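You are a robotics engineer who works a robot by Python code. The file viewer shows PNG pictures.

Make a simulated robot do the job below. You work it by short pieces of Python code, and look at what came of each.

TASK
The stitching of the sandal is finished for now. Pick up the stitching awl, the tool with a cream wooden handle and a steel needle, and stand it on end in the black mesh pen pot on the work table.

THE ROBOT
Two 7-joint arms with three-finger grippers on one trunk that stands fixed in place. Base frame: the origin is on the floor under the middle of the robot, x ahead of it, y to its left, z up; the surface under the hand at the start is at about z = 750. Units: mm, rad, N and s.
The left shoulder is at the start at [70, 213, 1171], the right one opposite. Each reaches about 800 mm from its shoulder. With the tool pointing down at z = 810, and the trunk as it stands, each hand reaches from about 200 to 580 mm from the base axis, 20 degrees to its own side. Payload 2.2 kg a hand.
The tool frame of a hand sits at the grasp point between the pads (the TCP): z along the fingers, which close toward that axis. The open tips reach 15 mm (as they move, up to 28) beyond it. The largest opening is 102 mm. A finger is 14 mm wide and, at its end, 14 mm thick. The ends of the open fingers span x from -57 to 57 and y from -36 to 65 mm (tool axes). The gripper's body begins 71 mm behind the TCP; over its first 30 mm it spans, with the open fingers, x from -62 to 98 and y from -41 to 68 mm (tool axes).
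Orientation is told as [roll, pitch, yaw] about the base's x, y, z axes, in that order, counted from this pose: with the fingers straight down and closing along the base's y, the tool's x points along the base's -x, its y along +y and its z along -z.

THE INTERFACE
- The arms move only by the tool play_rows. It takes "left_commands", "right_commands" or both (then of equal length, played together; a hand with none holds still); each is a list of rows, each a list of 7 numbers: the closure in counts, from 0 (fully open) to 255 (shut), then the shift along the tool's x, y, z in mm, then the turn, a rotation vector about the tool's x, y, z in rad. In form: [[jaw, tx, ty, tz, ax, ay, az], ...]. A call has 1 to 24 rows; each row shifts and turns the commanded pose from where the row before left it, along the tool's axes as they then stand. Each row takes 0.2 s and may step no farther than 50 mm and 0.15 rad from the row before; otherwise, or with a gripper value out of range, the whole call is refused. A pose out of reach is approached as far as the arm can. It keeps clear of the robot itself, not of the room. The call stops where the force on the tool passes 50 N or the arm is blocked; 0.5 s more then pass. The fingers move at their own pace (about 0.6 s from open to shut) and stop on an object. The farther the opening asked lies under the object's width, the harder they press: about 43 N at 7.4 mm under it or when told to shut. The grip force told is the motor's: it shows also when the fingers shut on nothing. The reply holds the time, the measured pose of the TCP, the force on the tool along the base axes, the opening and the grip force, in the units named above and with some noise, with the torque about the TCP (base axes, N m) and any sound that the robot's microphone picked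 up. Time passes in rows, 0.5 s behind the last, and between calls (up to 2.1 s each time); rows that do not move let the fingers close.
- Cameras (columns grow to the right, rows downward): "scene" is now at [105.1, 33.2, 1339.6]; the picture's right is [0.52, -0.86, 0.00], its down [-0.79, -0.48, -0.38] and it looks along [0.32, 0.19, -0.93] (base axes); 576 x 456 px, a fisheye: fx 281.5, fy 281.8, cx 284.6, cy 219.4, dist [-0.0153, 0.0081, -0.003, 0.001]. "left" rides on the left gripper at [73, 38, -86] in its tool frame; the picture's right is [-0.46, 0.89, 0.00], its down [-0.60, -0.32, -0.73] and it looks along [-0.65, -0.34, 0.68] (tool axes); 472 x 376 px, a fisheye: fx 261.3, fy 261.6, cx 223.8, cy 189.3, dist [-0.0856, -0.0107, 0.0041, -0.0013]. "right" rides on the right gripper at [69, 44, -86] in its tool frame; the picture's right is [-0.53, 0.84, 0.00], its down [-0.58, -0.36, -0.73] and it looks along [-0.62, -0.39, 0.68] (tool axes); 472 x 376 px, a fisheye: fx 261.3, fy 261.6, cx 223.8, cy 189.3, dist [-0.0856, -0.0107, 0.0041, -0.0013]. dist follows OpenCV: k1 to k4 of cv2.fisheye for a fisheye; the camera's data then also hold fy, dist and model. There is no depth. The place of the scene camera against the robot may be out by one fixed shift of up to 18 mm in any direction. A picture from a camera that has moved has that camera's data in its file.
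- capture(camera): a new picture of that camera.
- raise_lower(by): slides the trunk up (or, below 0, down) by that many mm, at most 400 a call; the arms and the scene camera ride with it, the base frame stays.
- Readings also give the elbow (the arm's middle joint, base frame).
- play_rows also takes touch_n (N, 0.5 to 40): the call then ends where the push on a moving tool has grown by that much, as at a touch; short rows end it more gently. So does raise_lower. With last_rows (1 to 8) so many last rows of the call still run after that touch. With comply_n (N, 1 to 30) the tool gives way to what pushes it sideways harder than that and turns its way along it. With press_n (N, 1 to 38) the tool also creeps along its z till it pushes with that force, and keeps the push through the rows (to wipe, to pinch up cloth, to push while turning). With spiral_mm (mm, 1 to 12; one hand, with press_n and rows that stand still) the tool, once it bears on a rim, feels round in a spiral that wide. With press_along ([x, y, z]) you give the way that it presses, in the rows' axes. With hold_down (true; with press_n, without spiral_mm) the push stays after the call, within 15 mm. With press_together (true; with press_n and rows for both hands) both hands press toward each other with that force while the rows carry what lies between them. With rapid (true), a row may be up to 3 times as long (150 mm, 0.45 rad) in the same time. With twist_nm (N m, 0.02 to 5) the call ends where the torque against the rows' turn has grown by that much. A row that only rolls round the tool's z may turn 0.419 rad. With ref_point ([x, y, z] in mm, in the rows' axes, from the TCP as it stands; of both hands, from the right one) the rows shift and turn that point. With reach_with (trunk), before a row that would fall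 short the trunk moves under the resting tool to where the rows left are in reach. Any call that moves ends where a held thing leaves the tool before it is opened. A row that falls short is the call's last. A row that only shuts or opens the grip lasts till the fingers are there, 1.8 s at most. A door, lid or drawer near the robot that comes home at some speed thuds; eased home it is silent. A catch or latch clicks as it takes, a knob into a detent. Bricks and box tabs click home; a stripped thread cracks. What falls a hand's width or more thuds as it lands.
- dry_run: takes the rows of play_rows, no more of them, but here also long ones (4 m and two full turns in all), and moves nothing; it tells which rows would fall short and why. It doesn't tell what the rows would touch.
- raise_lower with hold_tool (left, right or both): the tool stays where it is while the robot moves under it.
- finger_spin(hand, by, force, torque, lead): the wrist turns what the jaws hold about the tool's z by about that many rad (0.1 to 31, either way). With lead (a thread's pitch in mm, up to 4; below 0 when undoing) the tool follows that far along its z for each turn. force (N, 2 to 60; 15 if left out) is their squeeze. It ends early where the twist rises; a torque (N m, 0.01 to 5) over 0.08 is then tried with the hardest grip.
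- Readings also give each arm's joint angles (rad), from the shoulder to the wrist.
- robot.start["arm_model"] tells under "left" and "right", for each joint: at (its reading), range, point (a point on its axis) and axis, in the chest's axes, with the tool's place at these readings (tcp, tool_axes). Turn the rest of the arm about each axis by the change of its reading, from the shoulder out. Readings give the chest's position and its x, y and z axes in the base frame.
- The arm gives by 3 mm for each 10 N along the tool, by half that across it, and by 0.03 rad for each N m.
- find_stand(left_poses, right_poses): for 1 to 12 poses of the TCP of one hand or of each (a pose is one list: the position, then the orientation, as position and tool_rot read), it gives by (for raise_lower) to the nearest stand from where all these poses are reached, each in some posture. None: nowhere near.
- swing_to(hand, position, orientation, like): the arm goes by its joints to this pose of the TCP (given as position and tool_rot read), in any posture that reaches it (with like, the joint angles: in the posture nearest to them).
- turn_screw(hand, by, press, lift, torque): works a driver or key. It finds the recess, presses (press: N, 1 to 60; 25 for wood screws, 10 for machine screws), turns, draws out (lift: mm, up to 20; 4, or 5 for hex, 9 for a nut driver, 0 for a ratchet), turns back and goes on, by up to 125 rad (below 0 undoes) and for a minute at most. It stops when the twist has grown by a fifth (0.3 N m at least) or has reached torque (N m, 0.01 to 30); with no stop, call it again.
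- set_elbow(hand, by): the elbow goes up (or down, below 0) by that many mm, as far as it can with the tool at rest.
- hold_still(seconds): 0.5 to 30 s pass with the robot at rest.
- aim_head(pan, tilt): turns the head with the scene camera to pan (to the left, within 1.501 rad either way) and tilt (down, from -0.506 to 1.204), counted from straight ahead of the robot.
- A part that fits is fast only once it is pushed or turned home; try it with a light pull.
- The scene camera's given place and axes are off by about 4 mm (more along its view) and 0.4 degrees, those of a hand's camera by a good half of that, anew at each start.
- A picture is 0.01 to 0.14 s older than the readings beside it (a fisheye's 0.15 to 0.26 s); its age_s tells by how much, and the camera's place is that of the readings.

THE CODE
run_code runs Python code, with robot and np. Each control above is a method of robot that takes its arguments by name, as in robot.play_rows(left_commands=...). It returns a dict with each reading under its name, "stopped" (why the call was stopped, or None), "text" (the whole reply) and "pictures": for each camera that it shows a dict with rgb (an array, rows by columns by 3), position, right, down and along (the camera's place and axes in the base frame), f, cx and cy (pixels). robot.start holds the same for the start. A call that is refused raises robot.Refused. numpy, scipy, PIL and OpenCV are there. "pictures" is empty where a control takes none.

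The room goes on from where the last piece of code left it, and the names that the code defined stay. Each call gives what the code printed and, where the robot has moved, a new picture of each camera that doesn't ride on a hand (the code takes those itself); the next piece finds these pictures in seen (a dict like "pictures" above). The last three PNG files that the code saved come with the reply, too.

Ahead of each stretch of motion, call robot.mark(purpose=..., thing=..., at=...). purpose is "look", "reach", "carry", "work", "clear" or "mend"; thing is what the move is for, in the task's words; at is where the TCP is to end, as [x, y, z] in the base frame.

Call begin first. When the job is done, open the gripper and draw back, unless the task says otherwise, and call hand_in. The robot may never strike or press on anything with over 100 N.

Request:
begin()

```text
The code runs in /workdir/runs/start0.
time: 0.0
left_position: [499.6, 316.5, 1077.9]
left_tool_rot: [0.0, 0.001, 0.002]
left_ft_force: [0.5, 0.2, 0.7]
left_ft_torque: [-0.01, 0.0, 0.01]
left_opening: 100.2
left_gripper_force: 0.2
left_joint angles: [1.52, 0.915, -1.089, 1.534, 1.52, -2.011, 0.602]
left_elbow: [276.8, 436.1, 1172.0]
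right_position: [485.4, -83.6, 1077.6]
right_tool_rot: [0.0, 0.001, 0.0]
right_ft_force: [-0.1, -0.4, -0.2]
right_ft_torque: [-0.01, -0.02, 0.02]
right_opening: 99.5
right_gripper_force: 0.0
right_joint angles: [1.614, 0.422, -1.236, 1.573, -1.527, 1.923, -1.976]
right_elbow: [355.3, -312.2, 1192.6]
trunk travel left (down, up): [-709.0, 231.0]
chest position: [-1.1, 0.7, 1169.9]
chest axes: [[1.0, -0.0002, 0.0], [0.0002, 1.0, 0.0], [0.0, 0.0, 1.0]]
head pan, tilt: [0.543, 1.183]
at 0 s; pictures: scene
```

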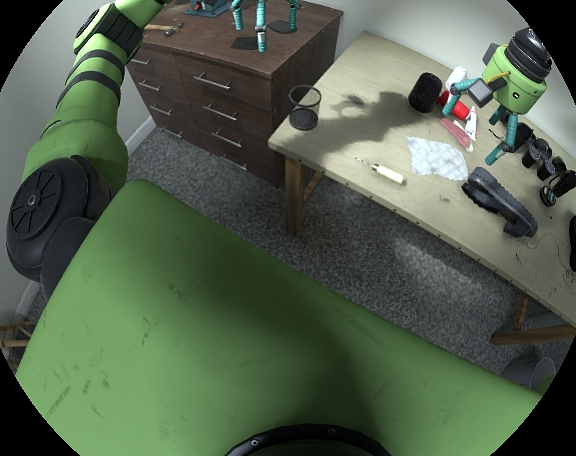

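```python
from PIL import Image
import cv2, json
print(robot.start.keys())
print(robot.start['arm_model'])
P={}
for c in ['scene','left','right']:
    r=robot.capture(camera=c)
    P[c]=r['pictures'][c]
    print({k:v for k,v in P[c].items() if k!='rgb'})
    im=Image.fromarray(P[c]['rgb'])
    im.resize((im.width*2,im.height*2),Image.LANCZOS).save(c+'.png')
```

```text
dict_keys(['stopped', 'text', 'time', 'left_position', 'left_tool_rot', 'left_ft_force', 'left_ft_torque', 'left_opening', 'left_gripper_force', 'left_joint angles', 'left_elbow', 'right_position', 'right_tool_rot', 'right_ft_force', 'right_ft_torque', 'right_opening', 'right_gripper_force', 'right_joint angles', 'right_elbow', 'trunk travel left (down, up)', 'chest position', 'chest axes', 'head pan, tilt', 'pictures', 'arm_model'])
{'left': {'at': [1.51966, 0.91438, -1.08926, 1.53414, 1.51948, -2.0101, 0.60161], 'range': [[-1.15192, 2.96706], [-0.40143, 2.56563], [-2.56563, 2.56563], [0.03491, 2.51327], [-2.86234, 2.86234], [-2.00713, 2.00713], [-3.00197, 3.00197]], 'point': [[70.0, 146.2, 0.0], [70.0, 213.3, 0.0], [125.2, 285.0, -2.8], [274.7, 436.7, 2.8], [357.9, 414.4, 39.4], [499.3, 317.6, 119.9], [499.3, 317.5, 64.9]], 'axis': [[0.0, -1.0, 0.0], [0.0511, 0.0, 0.9987], [-0.6095, -0.7922, 0.0312], [0.3211, -0.2827, -0.9039], [-0.7467, 0.5115, -0.4252], [-0.5653, -0.8249, 0.0004], [0.0002, 0.0003, 1.0]], 'slides': [False, False, False, False, False, False, False], 'tcp': [499.2, 317.5, -93.6], 'tool_axes': [[-1.0, -0.0008, 0.0002], [-0.0008, 1.0, -0.0003], [-0.0002, -0.0003, -1.0]]}, 'right': {'at': [1.61443, 0.42185, -1.23622, 1.57272, -1.52751, 1.92283, -1.97589], 'range': [[-1.15192, 2.96706], [-0.40143, 2.56563], [-2.56563, 2.56563], [0.03491, 2.51327], [-2.86234, 2.86234], [-2.00713, 2.00713], [-3.00197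, 3.00197]], 'point': [[70.0, -146.2, 0.0], [70.0, -213.3, 0.0], [152.5, -250.3, 3.6], [355.6, -312.0, 21.9], [414.8, -246.9, 53.8], [484.9, -83.6, 119.1], [484.9, -83.6, 64.1]], 'axis': [[0.0, -1.0, 0.0], [0.0436, 0.0, -0.999], [0.9114, -0.4095, 0.0398], [-0.1756, -0.2996, 0.9378], [0.3703, 0.8625, 0.3449], [-0.9189, 0.3945, 0.0001], [-0.0001, 0.0001, -1.0]], 'slides': [False, False, False, False, False, False, False], 'tcp': [484.9, -83.6, -94.4], 'tool_axes': [[-1.0, 0.0004, 0.0001], [0.0004, 1.0, 0.0001], [-0.0001, 0.0001, -1.0]]}}
{'position': array([ 105.1,   33.2, 1339.6]), 'right': array([ 0.5158, -0.8567,  0.    ]), 'down': array([-0.7933, -0.4776, -0.3776]), 'along': array([ 0.3235,  0.1948, -0.926 ]), 'f': 281.5, 'cx': 284.6, 'cy': 219.4, 'fy': 281.8, 'dist': array([-0.0153,  0.0081, -0.003 ,  0.001 ]), 'model': 'fisheye', 'age_s': 0.167}
{'position': array([ 425.3,  356.3, 1162.4]), 'right': array([ 0.4641,  0.8858, -0.0011]), 'down': array([ 0.6053, -0.3163,  0.7304]), 'along': array([ 0.6467, -0.3397, -0.683 ]), 'f': 261.3, 'cx': 223.8, 'cy': 189.3, 'fy': 261.6, 'dist': array([-0.0856, -0.0107,  0.0041, -0.0013]), 'model': 'fisheye', 'age_s': 0.186}
{'position': array([ 416. ,  -40.8, 1161.3]), 'right': array([0.5353, 0.8447, 0.0009]), 'down': array([ 0.5758, -0.3656,  0.7313]), 'along': array([ 0.618 , -0.3909, -0.6821]), 'f': 261.3, 'cx': 223.8, 'cy': 189.3, 'fy': 261.6, 'dist': array([-0.0856, -0.0107,  0.0041, -0.0013]), 'model': 'fisheye', 'age_s': 0.181}
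at 0 s; pictures: scene.png, left.png, right.png
```

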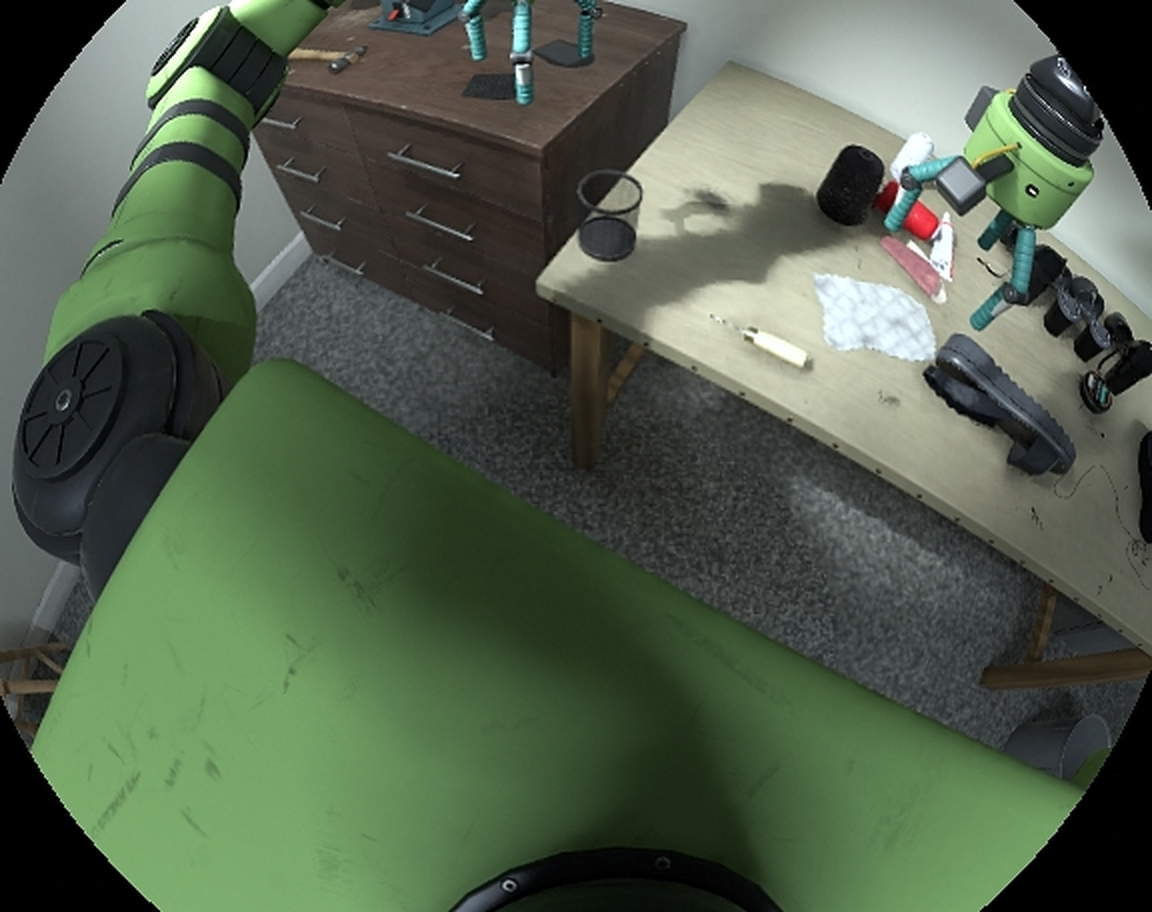

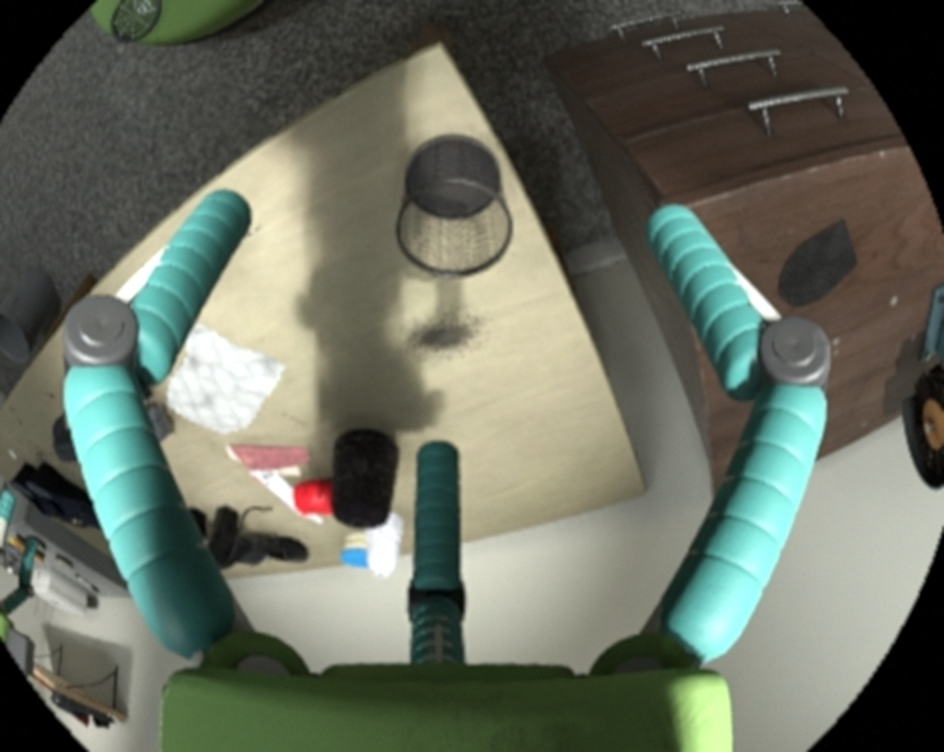

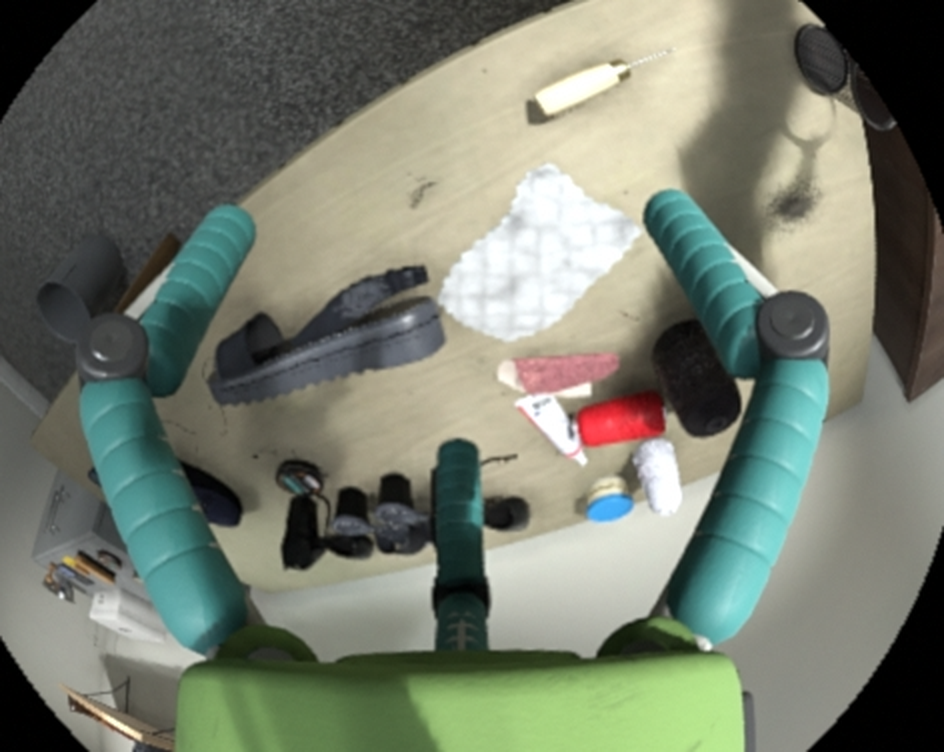

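```python
from PIL import ImageDraw
def ray(p,uv):
    K=np.array([[p['f'],0,p['cx']],[0,p['fy'],p['cy']],[0,0,1.]])
    xd=(uv[0]-p['cx'])/p['f']; yd=(uv[1]-p['cy'])/p['fy']
    rd=np.hypot(xd,yd); k=p['dist']; th=rd
    for i in range(50):
        f=th*(1+k[0]*th**2+k[1]*th**4+k[2]*th**6+k[3]*th**8)-rd
        df=1+3*k[0]*th**2+5*k[1]*th**4+7*k[2]*th**6+9*k[3]*th**8
        th-=f/df
    v=np.sin(th)*(xd*np.array(p['right'])+yd*np.array(p['down']))/max(rd,1e-9)+np.cos(th)*np.array(p['along'])
    return v/np.linalg.norm(v)
def proj(p,X):
    d=np.atleast_2d(X)-np.array(p['position'])
    x=d@p['right'];y=d@p['down'];z=d@p['along']
    r=np.hypot(x,y);th=np.arctan2(r,z);k=p['dist']
    rd=th*(1+k[0]*th**2+k[1]*th**4+k[2]*th**6+k[3]*th**8)
    return np.stack([p['cx']+p['f']*rd*x/np.maximum(r,1e-9),p['cy']+p['fy']*rd*y/np.maximum(r,1e-9)],-1).squeeze()
def onz(p,uv,z):
    v=ray(p,uv);o=np.array(p['position']);return o+v*(z-o[2])/v[2]
def tri(obs):
    A=np.zeros((3,3));b=np.zeros(3)
    for p,uv in obs:
        v=ray(p,uv);M=np.eye(3)-np.outer(v,v);A+=M;b+=M@np.array(p['position'])
    X=np.linalg.solve(A,b)
    return X,[np.round(proj(p,X)-uv,1) for p,uv in obs]
def crop(p,box,s,name,pts=None,step=10):
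    x0,y0,x1,y1=box
    im=Image.fromarray(p['rgb']).crop(box).resize(((x1-x0)*s,(y1-y0)*s),Image.BICUBIC)
    d=ImageDraw.Draw(im)
    for x in range((x0//step+1)*step,x1,step):
        d.line([((x-x0+.5)*s,0),((x-x0+.5)*s,8)],fill='red');d.text(((x-x0+.5)*s+2,8),str(x),fill='red')
    for y in range((y0//step+1)*step,y1,step):
        d.line([(0,(y-y0+.5)*s),(8,(y-y0+.5)*s)],fill='red');d.text((10,(y-y0+.5)*s-4),str(y),fill='red')
    if pts is not None:
        for u,v in np.atleast_2d(pts):
            a,b=(u-x0+.5)*s,(v-y0+.5)*s
            d.ellipse([a-1.5,b-1.5,a+1.5,b+1.5],fill='magenta')
    im.save(name)
def avg(c,n=6):
    ps=[robot.capture(camera=c)['pictures'][c] for i in range(n)]
    p=dict(ps[-1]);p['rgb']=np.mean([q['rgb'] for q in ps],0).round().astype(np.uint8)
    for k in ['position','right','down','along']:
        p[k]=np.mean([q[k] for q in ps],0)
    return p
for c in P: P[c]=avg(c)
crop(P['scene'],(260,70,420,200),7,'a.png')
crop(P['left'],(180,10,280,150),7,'b.png')
crop(P['right'],(250,0,460,90),6,'c.png')
```

```text
at 0 s; pictures: a.png, b.png, c.png
```

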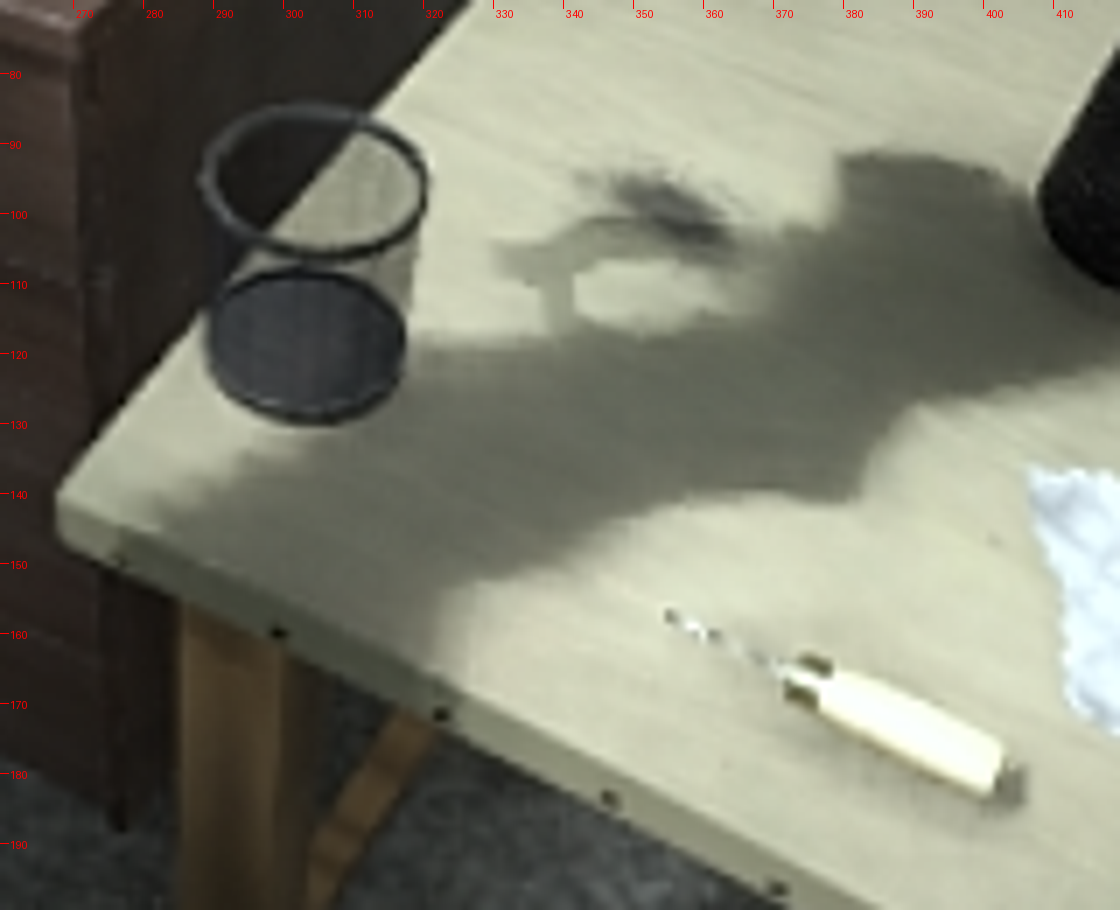

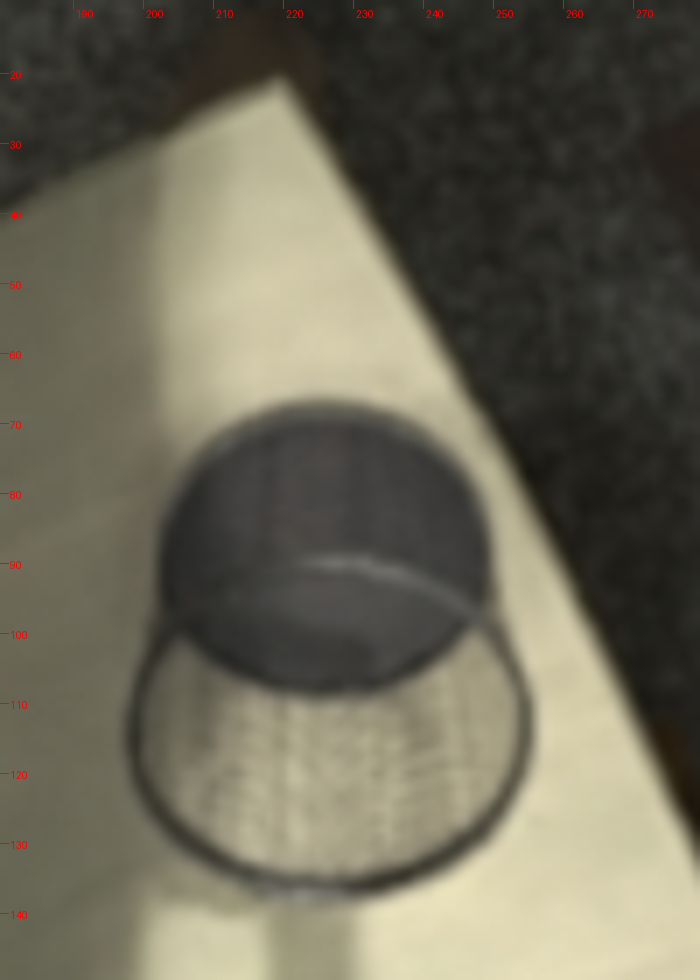

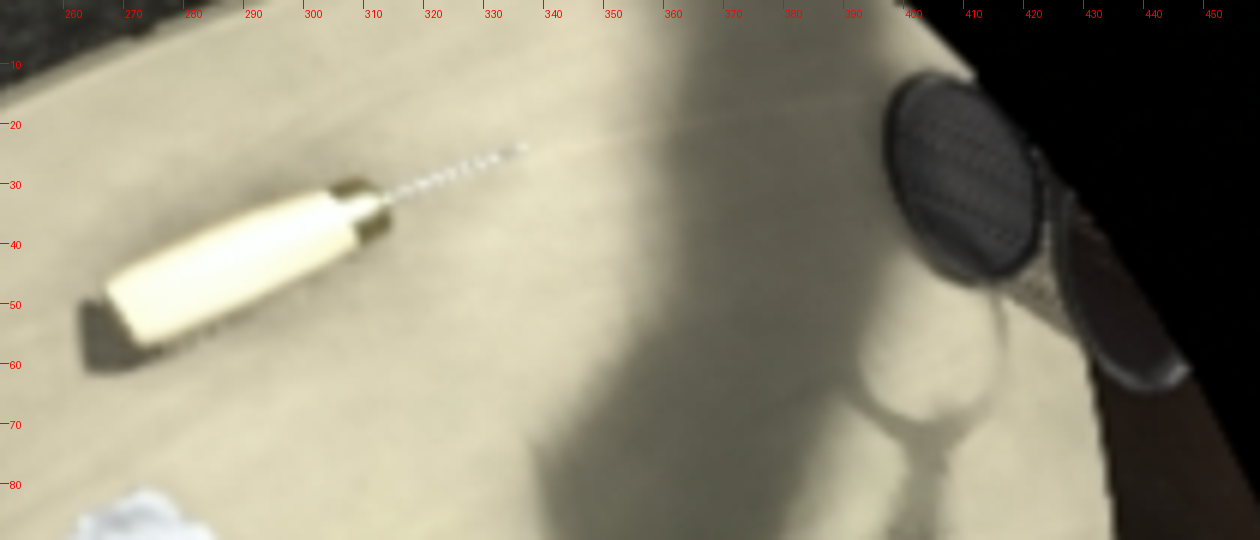

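```python
S,L,R=P['scene'],P['left'],P['right']
print('pot base',tri([(L,(226,88)),(R,(410,29.5))]), tri([(L,(226,88)),(R,(410,29.5)),(S,(303.3,118.7))]))
print('pot rim',tri([(L,(226.5,113.5)),(S,(304.5,95.3))]))
print('corner',tri([(L,(219.7,20)),(S,(267.3,140))]))
print('tip',tri([(R,(337.5,23.7)),(S,(354.5,157))]))
print('ferrule',tri([(R,(313.5,33.3)),(S,(372,165.5))]))
print('butt',tri([(R,(270,52.5)),(S,(402,180))]))
for z in (750,760):
    print(z,[onz(R,uv,z).round(1) for uv in [(337.5,23.7),(313.5,33.3),(307,35.5),(270,52.5)]])
    print(z,[onz(S,uv,z).round(1) for uv in [(354.5,157),(372,165.5),(377.5,168),(402,180)]])
crop(P['left'],(60,90,220,300),5,'a.png')
crop(P['right'],(200,70,380,280),5,'b.png')
crop(P['scene'],(390,50,510,200),7,'c.png')
```

```text
pot base (array([598.467487  , 270.87764639, 745.12375048]), [array([0.8, 1.7]), array([-0.7, -1.5])]) (array([598.66860271, 270.37083832, 747.02098991]), [array([0.6, 2.4]), array([-0.3, -1.1]), array([-0.4,  0.6])])
pot rim (array([594.89957789, 271.17144713, 841.07724424]), [array([-0.1,  1.6]), array([-0.7,  0.6])])
corner (array([479.74570052, 318.46356155, 745.69510928]), [array([-0.9,  2.9]), array([-1.9,  0.6])])
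tip (array([546.83344345,  91.65042226, 761.08054835]), [array([-0.6, -0.1]), array([-0.2, -0.4])])
ferrule (array([549.33961176,  42.0814849 , 760.02275406]), [array([-0.7, -0.1]), array([-0.2, -0.4])])
butt (array([547.47853239, -41.64560531, 769.47519578]), [array([-1.3,  0.2]), array([-0.6, -0.6])])
750 [array([551.1,  96.3, 750. ]), array([553.2,  45.2, 750. ]), array([552.7,  32.5, 750. ]), array([554.7, -39.7, 750. ])]
750 [array([554.5,  91.9, 750. ]), array([556.3,  41.2, 750. ]), array([557.6,  25.5, 750. ]), array([561.8, -46.1, 750. ])]
760 [array([547.8,  93. , 760. ]), array([549.9,  43.1, 760. ]), array([549.4,  30.7, 760. ]), array([551.3, -39.7, 760. ])]
760 [array([546.9,  90.9, 760. ]), array([548.7,  41.1, 760. ]), array([549.9,  25.7, 760. ]), array([554.1, -44.8, 760. ])]
at 0 s; pictures: a.png, b.png, c.png
```

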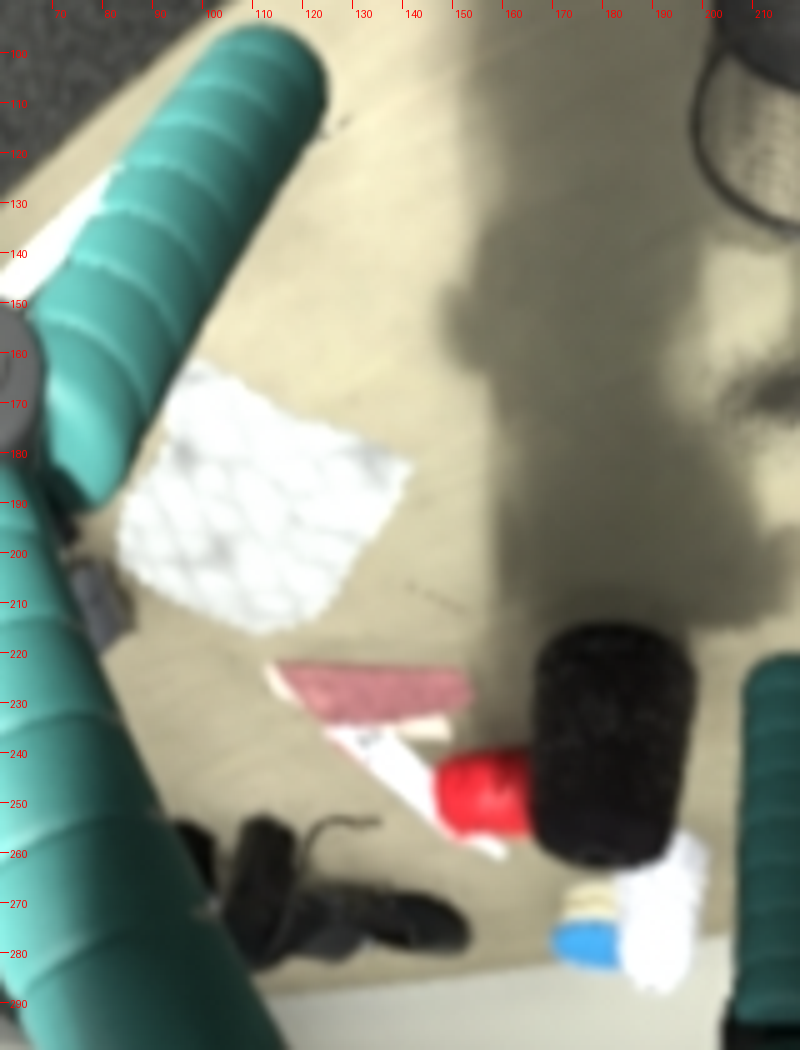

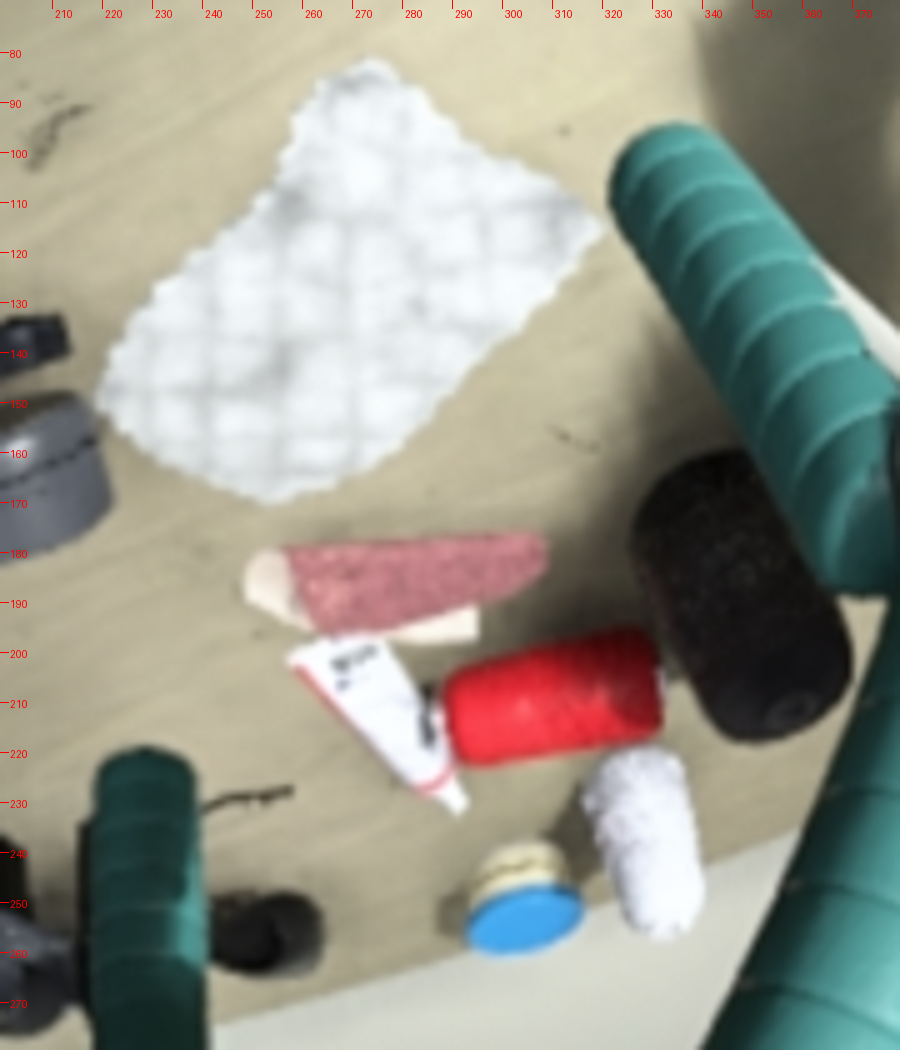

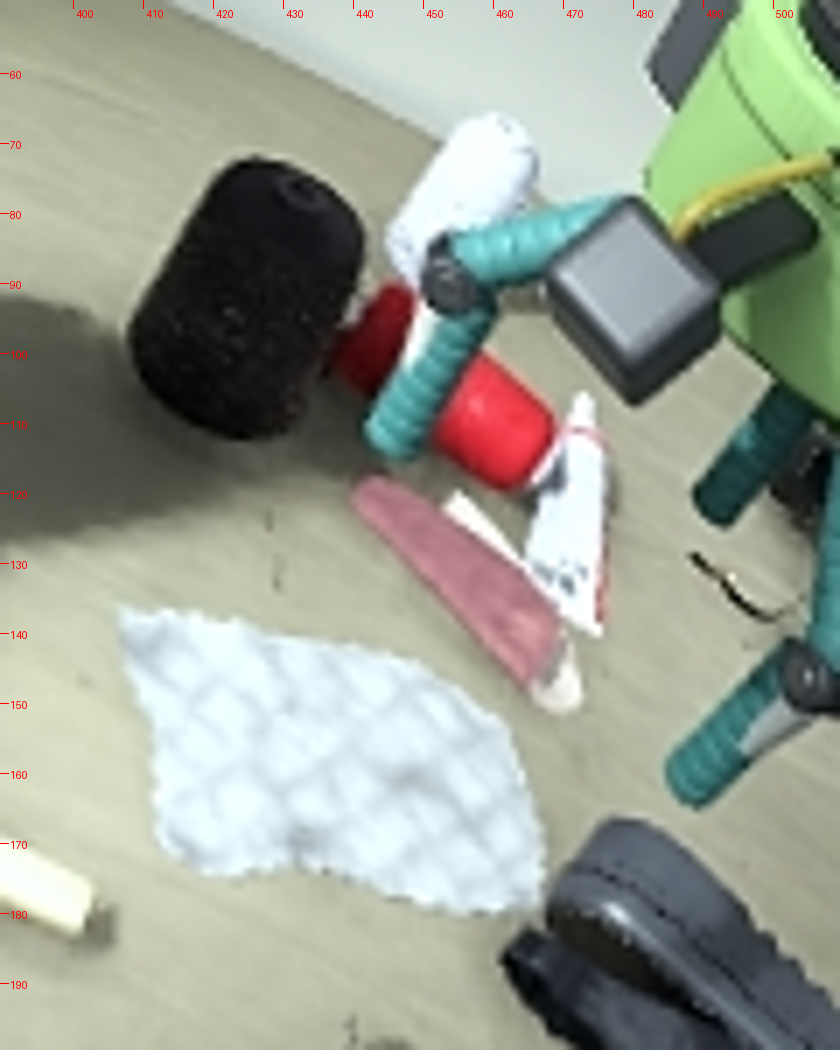

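```python
M={'clothc':[(142,182),(320,115),(406.3,136)],
'tubetip':[(160,260.5),(292,231),(473,106)],
'scratch1':[(142,206.5),(311,156),(429,132.5)],
'wire':[(135.5,254),(258,227.5),(488.3,128.7)],
'white':[(149.5,237),(295,197),(455,119.7)],
'tip':[(129.5,113),(337.5,23.7),(354.5,157)]}
for k,(l,r_,s) in M.items():
    print(k,tri([(L,l),(R,r_)]),'\n   ',tri([(L,l),(R,r_),(S,s)]))
for z in (835,840,845,850):
    pts=np.array([onz(L,uv,z) for uv in [(198.3,114),(254.7,113),(226,89.8),(226,136.8)]])
    pts2=np.array([onz(S,uv,z) for uv in [(289,95),(320,96),(304.5,85.3),(304.5,105.5)]])
    print(z,pts.mean(0).round(1),np.linalg.norm(pts[0]-pts[1]).round(1),np.linalg.norm(pts[2]-pts[3]).round(1),pts2.mean(0).round(1),np.linalg.norm(pts2[0]-pts2[1]).round(1))
pts=np.array([onz(L,uv,750) for uv in [(202.3,89),(249.8,89),(226,66.5),(226,109)]]);print(pts,np.linalg.norm(pts[0]-pts[1]),np.linalg.norm(pts[2]-pts[3]))
print('handle width',np.linalg.norm(onz(R,(284,37.3),760)-onz(R,(290.5,49.5),760)))
print('cloth',[onz(R,uv,750).round() for uv in [(274,81),(320,115),(219,150),(254,170),(255,105)]])
print('sandal',[onz(R,uv,780).round() for uv in [(213,133),(220,152),(105,190),(130,157)]])
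print('cabinet corner',tri([(L,(331,99)),(S,(272,75.5))]))
print('table edge',[onz(S,uv,750).round() for uv in [(267.3,140),(400,202),(575,315),(365,31)]])
```

```text
clothc (array([709.80767402, -10.34272598, 747.85716429]), [array([0.4, 1.1]), array([-0.6, -1.3])]) 
    (array([709.70725309,  -9.7457254 , 750.91298318]), [array([0.3, 1.9]), array([ 0.1, -0.7]), array([-0.5,  1. ])])
tubetip (array([1011.57303398, -194.91243913,  770.37798755]), [array([0.1, 0.6]), array([-0.2, -0.7])]) 
    (array([1011.48270273, -194.25288408,  772.37074737]), [array([0.2, 1. ]), array([ 0.1, -0.2]), array([-0.3,  0.8])])
scratch1 (array([775.90305898, -62.04530377, 763.0369351 ]), [array([1. , 3.4]), array([-1.5, -4.2])]) 
    (array([778.45149138, -66.4613346 , 756.97369602]), [array([0.9, 2.6]), array([-3.7, -4.4]), array([-0.5, -1.8])])
wire (array([ 968.16444088, -278.36297139,  750.58651654]), [array([0.1, 0.4]), array([-0.2, -0.6])]) 
    (array([ 967.86651285, -277.46235221,  752.63624178]), [array([0.1, 0.9]), array([ 0.1, -0.1]), array([-0.4,  0.7])])
white (array([ 892.75495607, -140.63117242,  758.60864891]), [array([0.2, 0.7]), array([-0.3, -0.8])]) 
    (array([ 892.85012102, -140.37574426,  760.07283339]), [array([0.2, 1.1]), array([-0.1, -0.4]), array([-0.4,  0.6])])
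tip (array([546.27590229,  94.12700285, 756.05454414]), [array([0.6, 1.2]), array([-0.7, -1.3])]) 
    (array([546.8620055 ,  93.02268974, 757.07293406]), [array([0.2, 2. ]), array([-0.9, -0.8]), array([-1. ,  0.3])])
835 [596.  270.5 835. ] 81.6 80.9 [604.2 273.7 835. ] 80.3
840 [593.3 271.8 840. ] 80.3 79.7 [599.3 271.3 840. ] 79.5
845 [590.7 273.1 845. ] 79.1 78.5 [594.4 268.9 845. ] 78.7
850 [588.1 274.4 850. ] 77.8 77.2 [589.4 266.5 850. ] 77.9
[[575.19848653 235.50701628 750.        ]
 [612.86177501 308.04484368 750.        ]
 [555.95577816 291.42067775 750.        ]
 [630.99915557 252.47019277 750.        ]] 81.73285571166646 84.54968227755118
handle width 24.33531072750687
cloth [array([606., -59., 750.]), array([712., -10., 750.]), array([ 686., -223.,  750.]), array([ 772., -189.,  750.]), array([ 633., -112.,  750.])]
sandal [array([ 628., -197.,  780.]), array([ 671., -211.,  780.]), array([ 613., -497.,  780.]), array([ 581., -367.,  780.])]
cabinet corner (array([677.33859465, 430.90107965, 782.7632479 ]), [array([-1. ,  4.3]), array([-2.4,  1.3])])
table edge [array([481., 313., 750.]), array([498., -63., 750.]), array([ 511., -825.,  750.]), array([1219.,  309.,  750.])]
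at 0 s; pictures: none, as the robot has not moved
```

```python
from scipy.spatial.transform import Rotation as Rot, Slerp
R0=np.diag([-1.,1,-1])
def Rof(rpy): return Rot.from_euler('xyz',rpy).as_matrix()@R0
def rpyof(Rm): return Rot.from_matrix(Rm@R0.T).as_euler('xyz')
st=robot.start
pr=np.array(st['right_position']);Rr=Rof(st['right_tool_rot'])
def intool(p,pos,Rm):
    q=dict(p);q['position']=Rm.T@(np.array(p['position'])-pos)
    for k in ['right','down','along']: q[k]=Rm.T@np.array(p[k])
    return q
q=intool(R,pr,Rr);print(q['position'])
def onplane(p,uv,n,d):
    v=ray(p,uv);o=np.array(p['position']);return o+v*(d-o@n)/(v@n)
for nm,uv,d in [('tip',(335,107),0),('distal root',(374,175),0),('knuckle face',(397,162),8),('knuckle face',(397,162),10),('prox base',(354,302),0),('prox mid',(385,235),0)]:
    print(nm,onplane(q,uv,np.array([1.,0,0]),d).round(1))
qs=intool(S,pr,Rr)
print('tip',tri([(q,(335,107)),(qs,(446,111))]))
print('kn',tri([(q,(397,162)),(qs,(454,88))]))
crop(S,(430,20,570,175),6,'a.png')
crop(S,(215,0,320,65),8,'b.png')
```

```text
[ 69.48366529  42.8        -83.63055816]
tip [ 0.  58.4 13.9]
distal root [  0.   57.8 -30. ]
knuckle face [  8.   65.3 -35.4]
knuckle face [ 10.   64.6 -37. ]
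prox base [  0.   39.4 -67.8]
prox mid [  0.   53.2 -52. ]
tip (array([ 8.70831899, 55.52096301,  3.11185714]), [array([-3.1, -0.9]), array([-0.4, -0.8])])
kn (array([ 16.77289442,  62.29753263, -44.21416231]), [array([3.5, 4.8]), array([-0.1,  1.1])])
at 0 s; pictures: a.png, b.png
```

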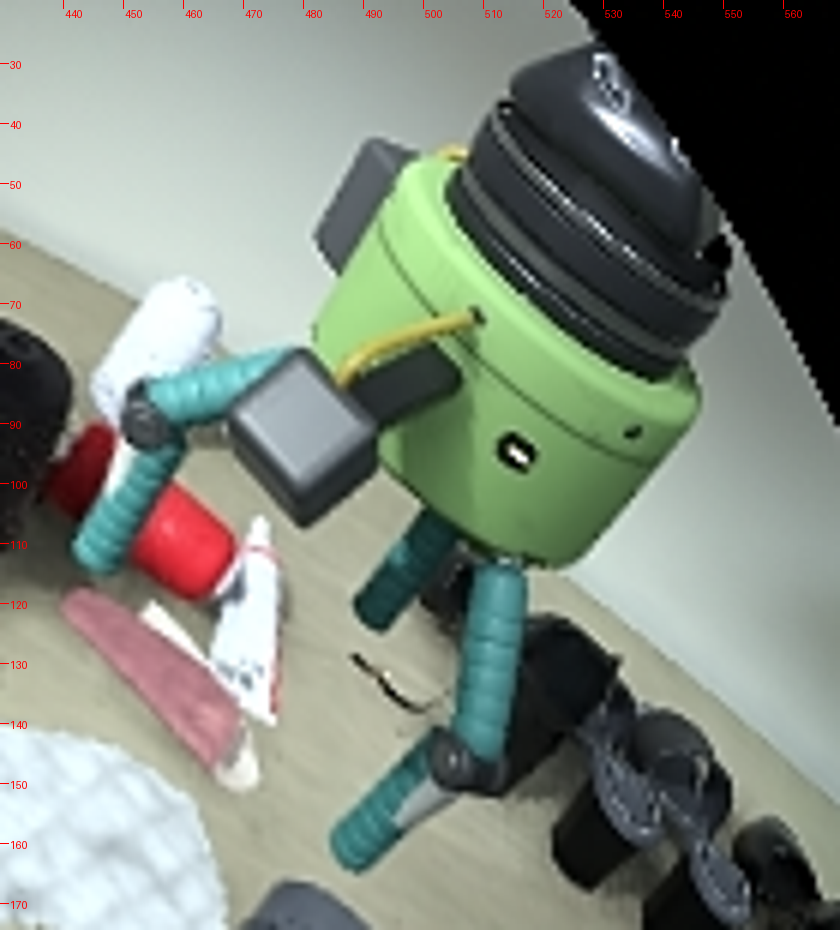

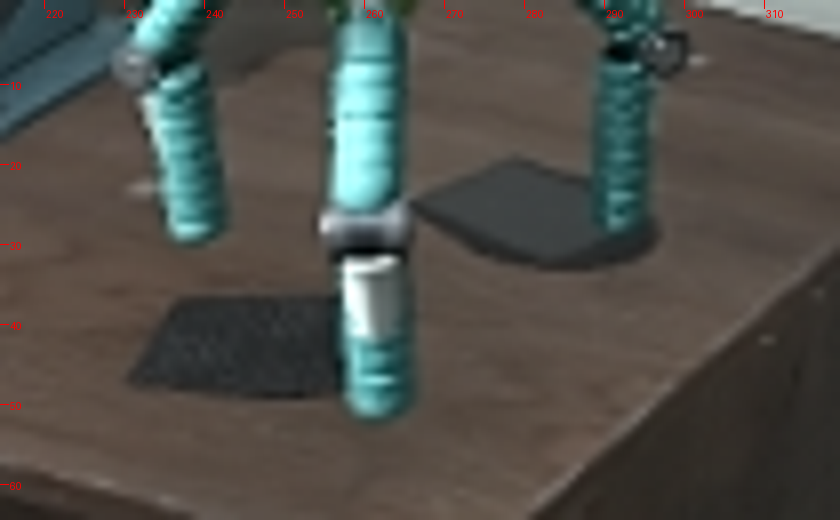

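```python
def rows_from(p0,Ra,poses,jaws):
    rows=[];p=np.array(p0,float);Rc=Ra.copy()
    for (pn,Rn),j in zip(poses,jaws):
        rows.append([float(j)]+list(map(float,Rc.T@(pn-p)))+list(map(float,Rot.from_matrix(Rc.T@Rn).as_rotvec())))
        p=np.array(pn,float);Rc=Rn
    return rows
def Rz(a): return Rot.from_euler('z',a,degrees=True).as_matrix()
def Ry(a): return Rot.from_euler('y',a,degrees=True).as_matrix()
def Rrel(Rp,phi,lean,f=1.0,g=None):
    # butt direction -Y is yawed to azimuth phi, then raised
    g=f if g is None else g
    return Rz(phi)@Ry(-(90-lean)*g)@Rz(-phi)@Rz((phi+90)*f)@Rp
pot=np.array([596,271.])
for psi in (-180,-60):
  for phi in (30,45):
    Rp=Rz(psi)@R0
    poses=[]
    for f in np.linspace(0,1,7)[1:]:
        poses.append((pr+(np.array([550,-28,860])-pr)*f,Rz(psi*f)@R0))
    poses.append((np.array([550,-28,780.]),Rp));poses.append((np.array([550,-28,850.]),Rp))
    d=np.array([np.cos(np.radians(phi)),np.sin(np.radians(phi))])
    top=np.r_[pot+d*12,975]
    for f in np.linspace(0,1,11)[1:]:
        poses.append((np.array([550,-28,850.])*(1-f)+top*f,Rrel(Rp,phi,10,f)))
    poses.append((np.r_[pot+d*12,866],Rrel(Rp,phi,10)))
    poses.append((np.r_[pot-d*80,900],Rrel(Rp,phi,10)))
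    r=robot.dry_run(right_commands=rows_from(pr,Rr,poses,[0]*len(poses)))
    print(psi,phi,r['text']); 
print(r.keys())
print(Rrel(Rz(-180)@R0,45,10).round(2))
```

```text
-180 30 right hand would fall short: row 18, 19, 20 (row 18: joint 2, 5 at its end (1 is at the shoulder); short by 26.0 mm and 0.192 rad; the last pose is in reach with the trunk moved by -50.0 mm; with reach_with the robot looks for a place from which the rows are in reach)
-180 45 right hand would fall short: row 17, 18, 19, 20 (row 17: joint 5 at its end (1 is at the shoulder); short by 20.0 mm and 0.157 rad; another posture of the arm reaches the last pose; with reach_with the robot looks for a place from which the rows are in reach)
-60 30 right hand would fall short: row 18, 19, 20 (row 18: joint 2, 5 at its end (1 is at the shoulder); short by 25.0 mm and 0.192 rad; another posture of the arm reaches the last pose; with reach_with the robot looks for a place from which the rows are in reach)
-60 45 right hand would fall short: row 17, 18, 19, 20 (row 17: joint 5 at its end (1 is at the shoulder); short by 20.0 mm and 0.157 rad; another posture of the arm reaches the last pose; with reach_with the robot looks for a place from which the rows are in reach)
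dict_keys(['stopped', 'text', 'right hand would fall short', 'pictures'])
[[-0.71  0.12  0.7 ]
 [ 0.71  0.12  0.7 ]
 [ 0.    0.98 -0.17]]
at 0 s; pictures: scene
```

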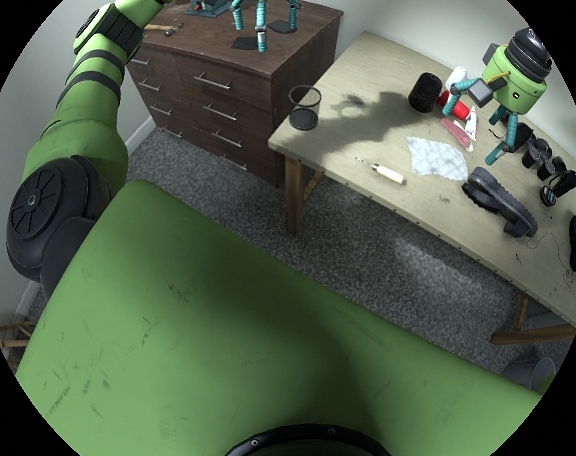

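```python
AM=robot.start['arm_model']
def fk(h,q,cz=1170.):
    m=AM[h];T=np.eye(4);T[:3,3]=[0,0,cz];pts=[];axs=[]
    for i in range(7):
        a=np.array(m['axis'][i]);a=a/np.linalg.norm(a);p=np.array(m['point'][i])
        pts.append(T[:3,:3]@p+T[:3,3]);axs.append(T[:3,:3]@a)
        Ri=Rot.from_rotvec(a*(q[i]-m['at'][i])).as_matrix();Ti=np.eye(4);Ti[:3,:3]=Ri;Ti[:3,3]=p-Ri@p;T=T@Ti
    return T[:3,:3]@np.array(m['tcp'])+T[:3,3],T[:3,:3]@np.array(m['tool_axes']).T,np.array(pts),np.array(axs)
def ik(h,q,p,Rm,cz=1170.):
    q=np.array(q,float);rg=np.array(AM[h]['range'])
    for it in range(200):
        pc,Rc,pts,axs=fk(h,q,cz)
        e=np.r_[(p-pc)/300,Rot.from_matrix(Rm@Rc.T).as_rotvec()]
        if np.linalg.norm(e)<1e-4:break
        J=np.vstack([np.cross(axs,pc-pts).T/300,axs.T])
        dq=J.T@np.linalg.solve(J@J.T+1e-3*np.eye(6),e)
        q=np.clip(q+dq*min(1,0.05/np.abs(dq).max()),rg[:,0],rg[:,1])
    return q,np.linalg.norm(e)
pl=np.array(st['left_position']);Rl=Rof(st['left_tool_rot'])
def plan(p0,psi,phi,lean,dz=0):
    Rp=Rz(psi)@R0;poses=[]
    for f in np.linspace(0,1,7)[1:]:
        poses.append((p0+(np.array([550,-28,860+dz])-p0)*f,Rz(psi*f)@R0))
    poses.append((np.array([550,-28,780.+dz]),Rp));poses.append((np.array([550,-28,850.+dz]),Rp))
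    d=np.array([np.cos(np.radians(phi)),np.sin(np.radians(phi))])
    top=np.r_[pot+d*12,975+dz]
    for f in np.linspace(0,1,11)[1:]:
        poses.append((np.array([550,-28,850.+dz])*(1-f)+top*f,Rrel(Rp,phi,lean,f)))
    poses.append((np.r_[pot+d*12,920+dz],Rrel(Rp,phi,lean)))
    poses.append((np.r_[pot+d*12,866+dz],Rrel(Rp,phi,lean)))
    poses.append((np.r_[pot-d*70,900+dz],Rrel(Rp,phi,lean)))
    return poses
np.set_printoptions(suppress=True,linewidth=150)
for h,p0,Rs,psis,phis in [('right',pr,Rr,(-180,-60),(20,35,50,60,70)),('left',pl,Rl,(60,-60),(-45,-20,0))]:
  for psi in psis:
    for phi in phis:
      for dz in (0,120,220):
        poses=plan(p0,psi,phi,12,dz)
        try:
            r=robot.dry_run(**{h+'_commands':rows_from(p0,Rs,poses,[0]*len(poses))});t=r['text'][:150]
        except robot.Refused as e: t=str(e)
        print(h,psi,phi,dz,t)
```

```text
right -180 20 0 right hand would fall short: row 18, 19, 20, 21 (row 18: joint 2, 5 at its end (1 is at the shoulder); short by 29.0 mm and 0.192 rad; another posture
right -180 20 120 right hand would fall short: row 18, 19, 20, 21 (row 18: joint 2, 5 at its end (1 is at the shoulder); short by 4.0 mm and 0.017 rad; another posture 
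right -180 20 220 right hand would fall short: row 17, 18, 19, 20, 21 (row 17: the arm would meet the other arm; short by 20.0 mm and 0.14 rad; another posture of the a
right -180 35 0 right hand would fall short: row 18, 19, 20, 21 (row 18: joint 2, 5 at its end (1 is at the shoulder); short by 35.0 mm and 0.244 rad; another posture
right -180 35 120 right hand would fall short: row 19, 20, 21 (row 19: joint 2, 5 at its end (1 is at the shoulder); short by 8.0 mm and 0.0 rad; another posture of the
right -180 35 220 right hand would fall short: row 18, 19, 20, 21 (row 18: the arm would meet the other arm; short by 37.0 mm and 0.262 rad; another posture of the arm 
right -180 50 0 right hand would fall short: row 19, 20, 21 (row 19: the arm would meet the robot's body; short by 26.0 mm and 0.0 rad; another posture of the arm rea
right -180 50 120 right hand would fall short: row 21 (row 21: the arm would meet the robot's body; short by 24.0 mm and 0.0 rad; another posture of the arm reaches the
right -180 50 220 right hand would fall short: row 18 (row 18: the arm would meet the other arm; short by 4.0 mm and 0.035 rad; another posture of the arm reaches the l
right -180 60 0 right hand would fall short: row 20 (row 20: the arm would meet the robot's body; short by 30.0 mm and 0.0 rad; another posture of the arm reaches the
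right -180 60 120 every row is in reach
right -180 60 220 every row is in reach
right -180 70 0 right hand would fall short: row 19, 20, 21 (row 19: the arm would meet the robot's body; short by 32.0 mm and 0.0 rad; another posture of the arm rea
right -180 70 120 every row is in reach
right -180 70 220 every row is in reach
right -60 20 0 right hand would fall short: row 18, 19, 20, 21 (row 18: joint 2, 5 at its end (1 is at the shoulder); short by 28.0 mm and 0.209 rad; the last pose i
right -60 20 120 right hand would fall short: row 18, 19, 20, 21 (row 18: joint 2, 5 at its end (1 is at the shoulder); short by 5.0 mm and 0.035 rad; another posture 
right -60 20 220 right hand would fall short: row 18, 19, 20 (row 18: the arm would meet the other arm; short by 21.0 mm and 0.157 rad; another posture of the arm reac
right -60 35 0 right hand would fall short: row 18, 19, 20, 21 (row 18: joint 2, 5 at its end (1 is at the shoulder); short by 33.0 mm and 0.244 rad; another posture
right -60 35 120 right hand would fall short: row 19, 20, 21 (row 19: joint 2, 5 at its end (1 is at the shoulder); short by 9.0 mm and 0.0 rad; another posture of the
right -60 35 220 every row is in reach
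right -60 50 0 right hand would fall short: row 18, 19, 20, 21 (row 18: joint 5, 7 at its end (1 is at the shoulder); short by 12.0 mm and 0.105 rad; another posture
right -60 50 120 right hand would fall short: row 20, 21 (row 20: joint 5, 7 at its end (1 is at the shoulder); short by 32.0 mm and 0.0 rad; another posture of the ar
right -60 50 220 every row is in reach
right -60 60 0 right hand would fall short: row 20 (row 20: the arm would meet the robot's body; short by 26.0 mm and 0.0 rad; another posture of the arm reaches the
right -60 60 120 every row is in reach
right -60 60 220 right hand would fall short: row 17, 18 (row 17: joint 7 at its end (1 is at the shoulder); short by 9.0 mm and 0.07 rad; another posture of the arm r
right -60 70 0 right hand would fall short: row 15, 16, 17, 18, 19, 20, 21 (row 15: joint 7 at its end (1 is at the shoulder); short by 12.0 mm and 0.105 rad; anothe
right -60 70 120 right hand would fall short: row 16, 17, 18, 19, 20, 21 (row 16: joint 7 at its end (1 is at the shoulder); short by 34.0 mm and 0.314 rad; another po
right -60 70 220 right hand would fall short: row 16, 17, 18, 19, 20, 21 (row 16: joint 7 at its end (1 is at the shoulder); short by 33.0 mm and 0.314 rad; another po
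left 60 -45 0 every row is in reach
left 60 -45 120 left hand would fall short: row 6, 7, 8, 9 (row 6: the arm would meet the other arm; short by 27.0 mm and 0.07 rad; another posture of the arm reaches
left 60 -45 220 left hand would fall short: row 7, 8 (row 7: the arm would meet the other arm; short by 45.0 mm and 0.0 rad; another posture of the arm reaches the la
left 60 -20 0 every row is in reach
left 60 -20 120 left hand would fall short: row 6, 7, 8, 9 (row 6: the arm would meet the other arm; short by 27.0 mm and 0.07 rad; another posture of the arm reaches
left 60 -20 220 left hand would fall short: row 7, 8 (row 7: the arm would meet the other arm; short by 45.0 mm and 0.0 rad; another posture of the arm reaches the la
left 60 0 0 every row is in reach
left 60 0 120 left hand would fall short: row 6, 7, 8, 9 (row 6: the arm would meet the other arm; short by 27.0 mm and 0.07 rad; another posture of the arm reaches
left 60 0 220 left hand would fall short: row 7, 8 (row 7: the arm would meet the other arm; short by 45.0 mm and 0.0 rad; another posture of the arm reaches the la
left -60 -45 0 every row is in reach
left -60 -45 120 left hand would fall short: row 6, 7, 8, 9 (row 6: the arm would meet the other arm; short by 27.0 mm and 0.07 rad; another posture of the arm reaches
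left -60 -45 220 left hand would fall short: row 7, 8 (row 7: the arm would meet the other arm; short by 45.0 mm and 0.0 rad; another posture of the arm reaches the la
left -60 -20 0 every row is in reach
left -60 -20 120 left hand would fall short: row 6, 7, 8, 9 (row 6: the arm would meet the other arm; short by 27.0 mm and 0.07 rad; another posture of the arm reaches
left -60 -20 220 left hand would fall short: row 7, 8 (row 7: the arm would meet the other arm; short by 45.0 mm and 0.0 rad; another posture of the arm reaches the la
left -60 0 0 every row is in reach
left -60 0 120 left hand would fall short: row 6, 7, 8, 9 (row 6: the arm would meet the other arm; short by 27.0 mm and 0.07 rad; another posture of the arm reaches
left -60 0 220 left hand would fall short: row 7, 8 (row 7: the arm would meet the other arm; short by 45.0 mm and 0.0 rad; another posture of the arm reaches the la
at 0 s; pictures: scene
```

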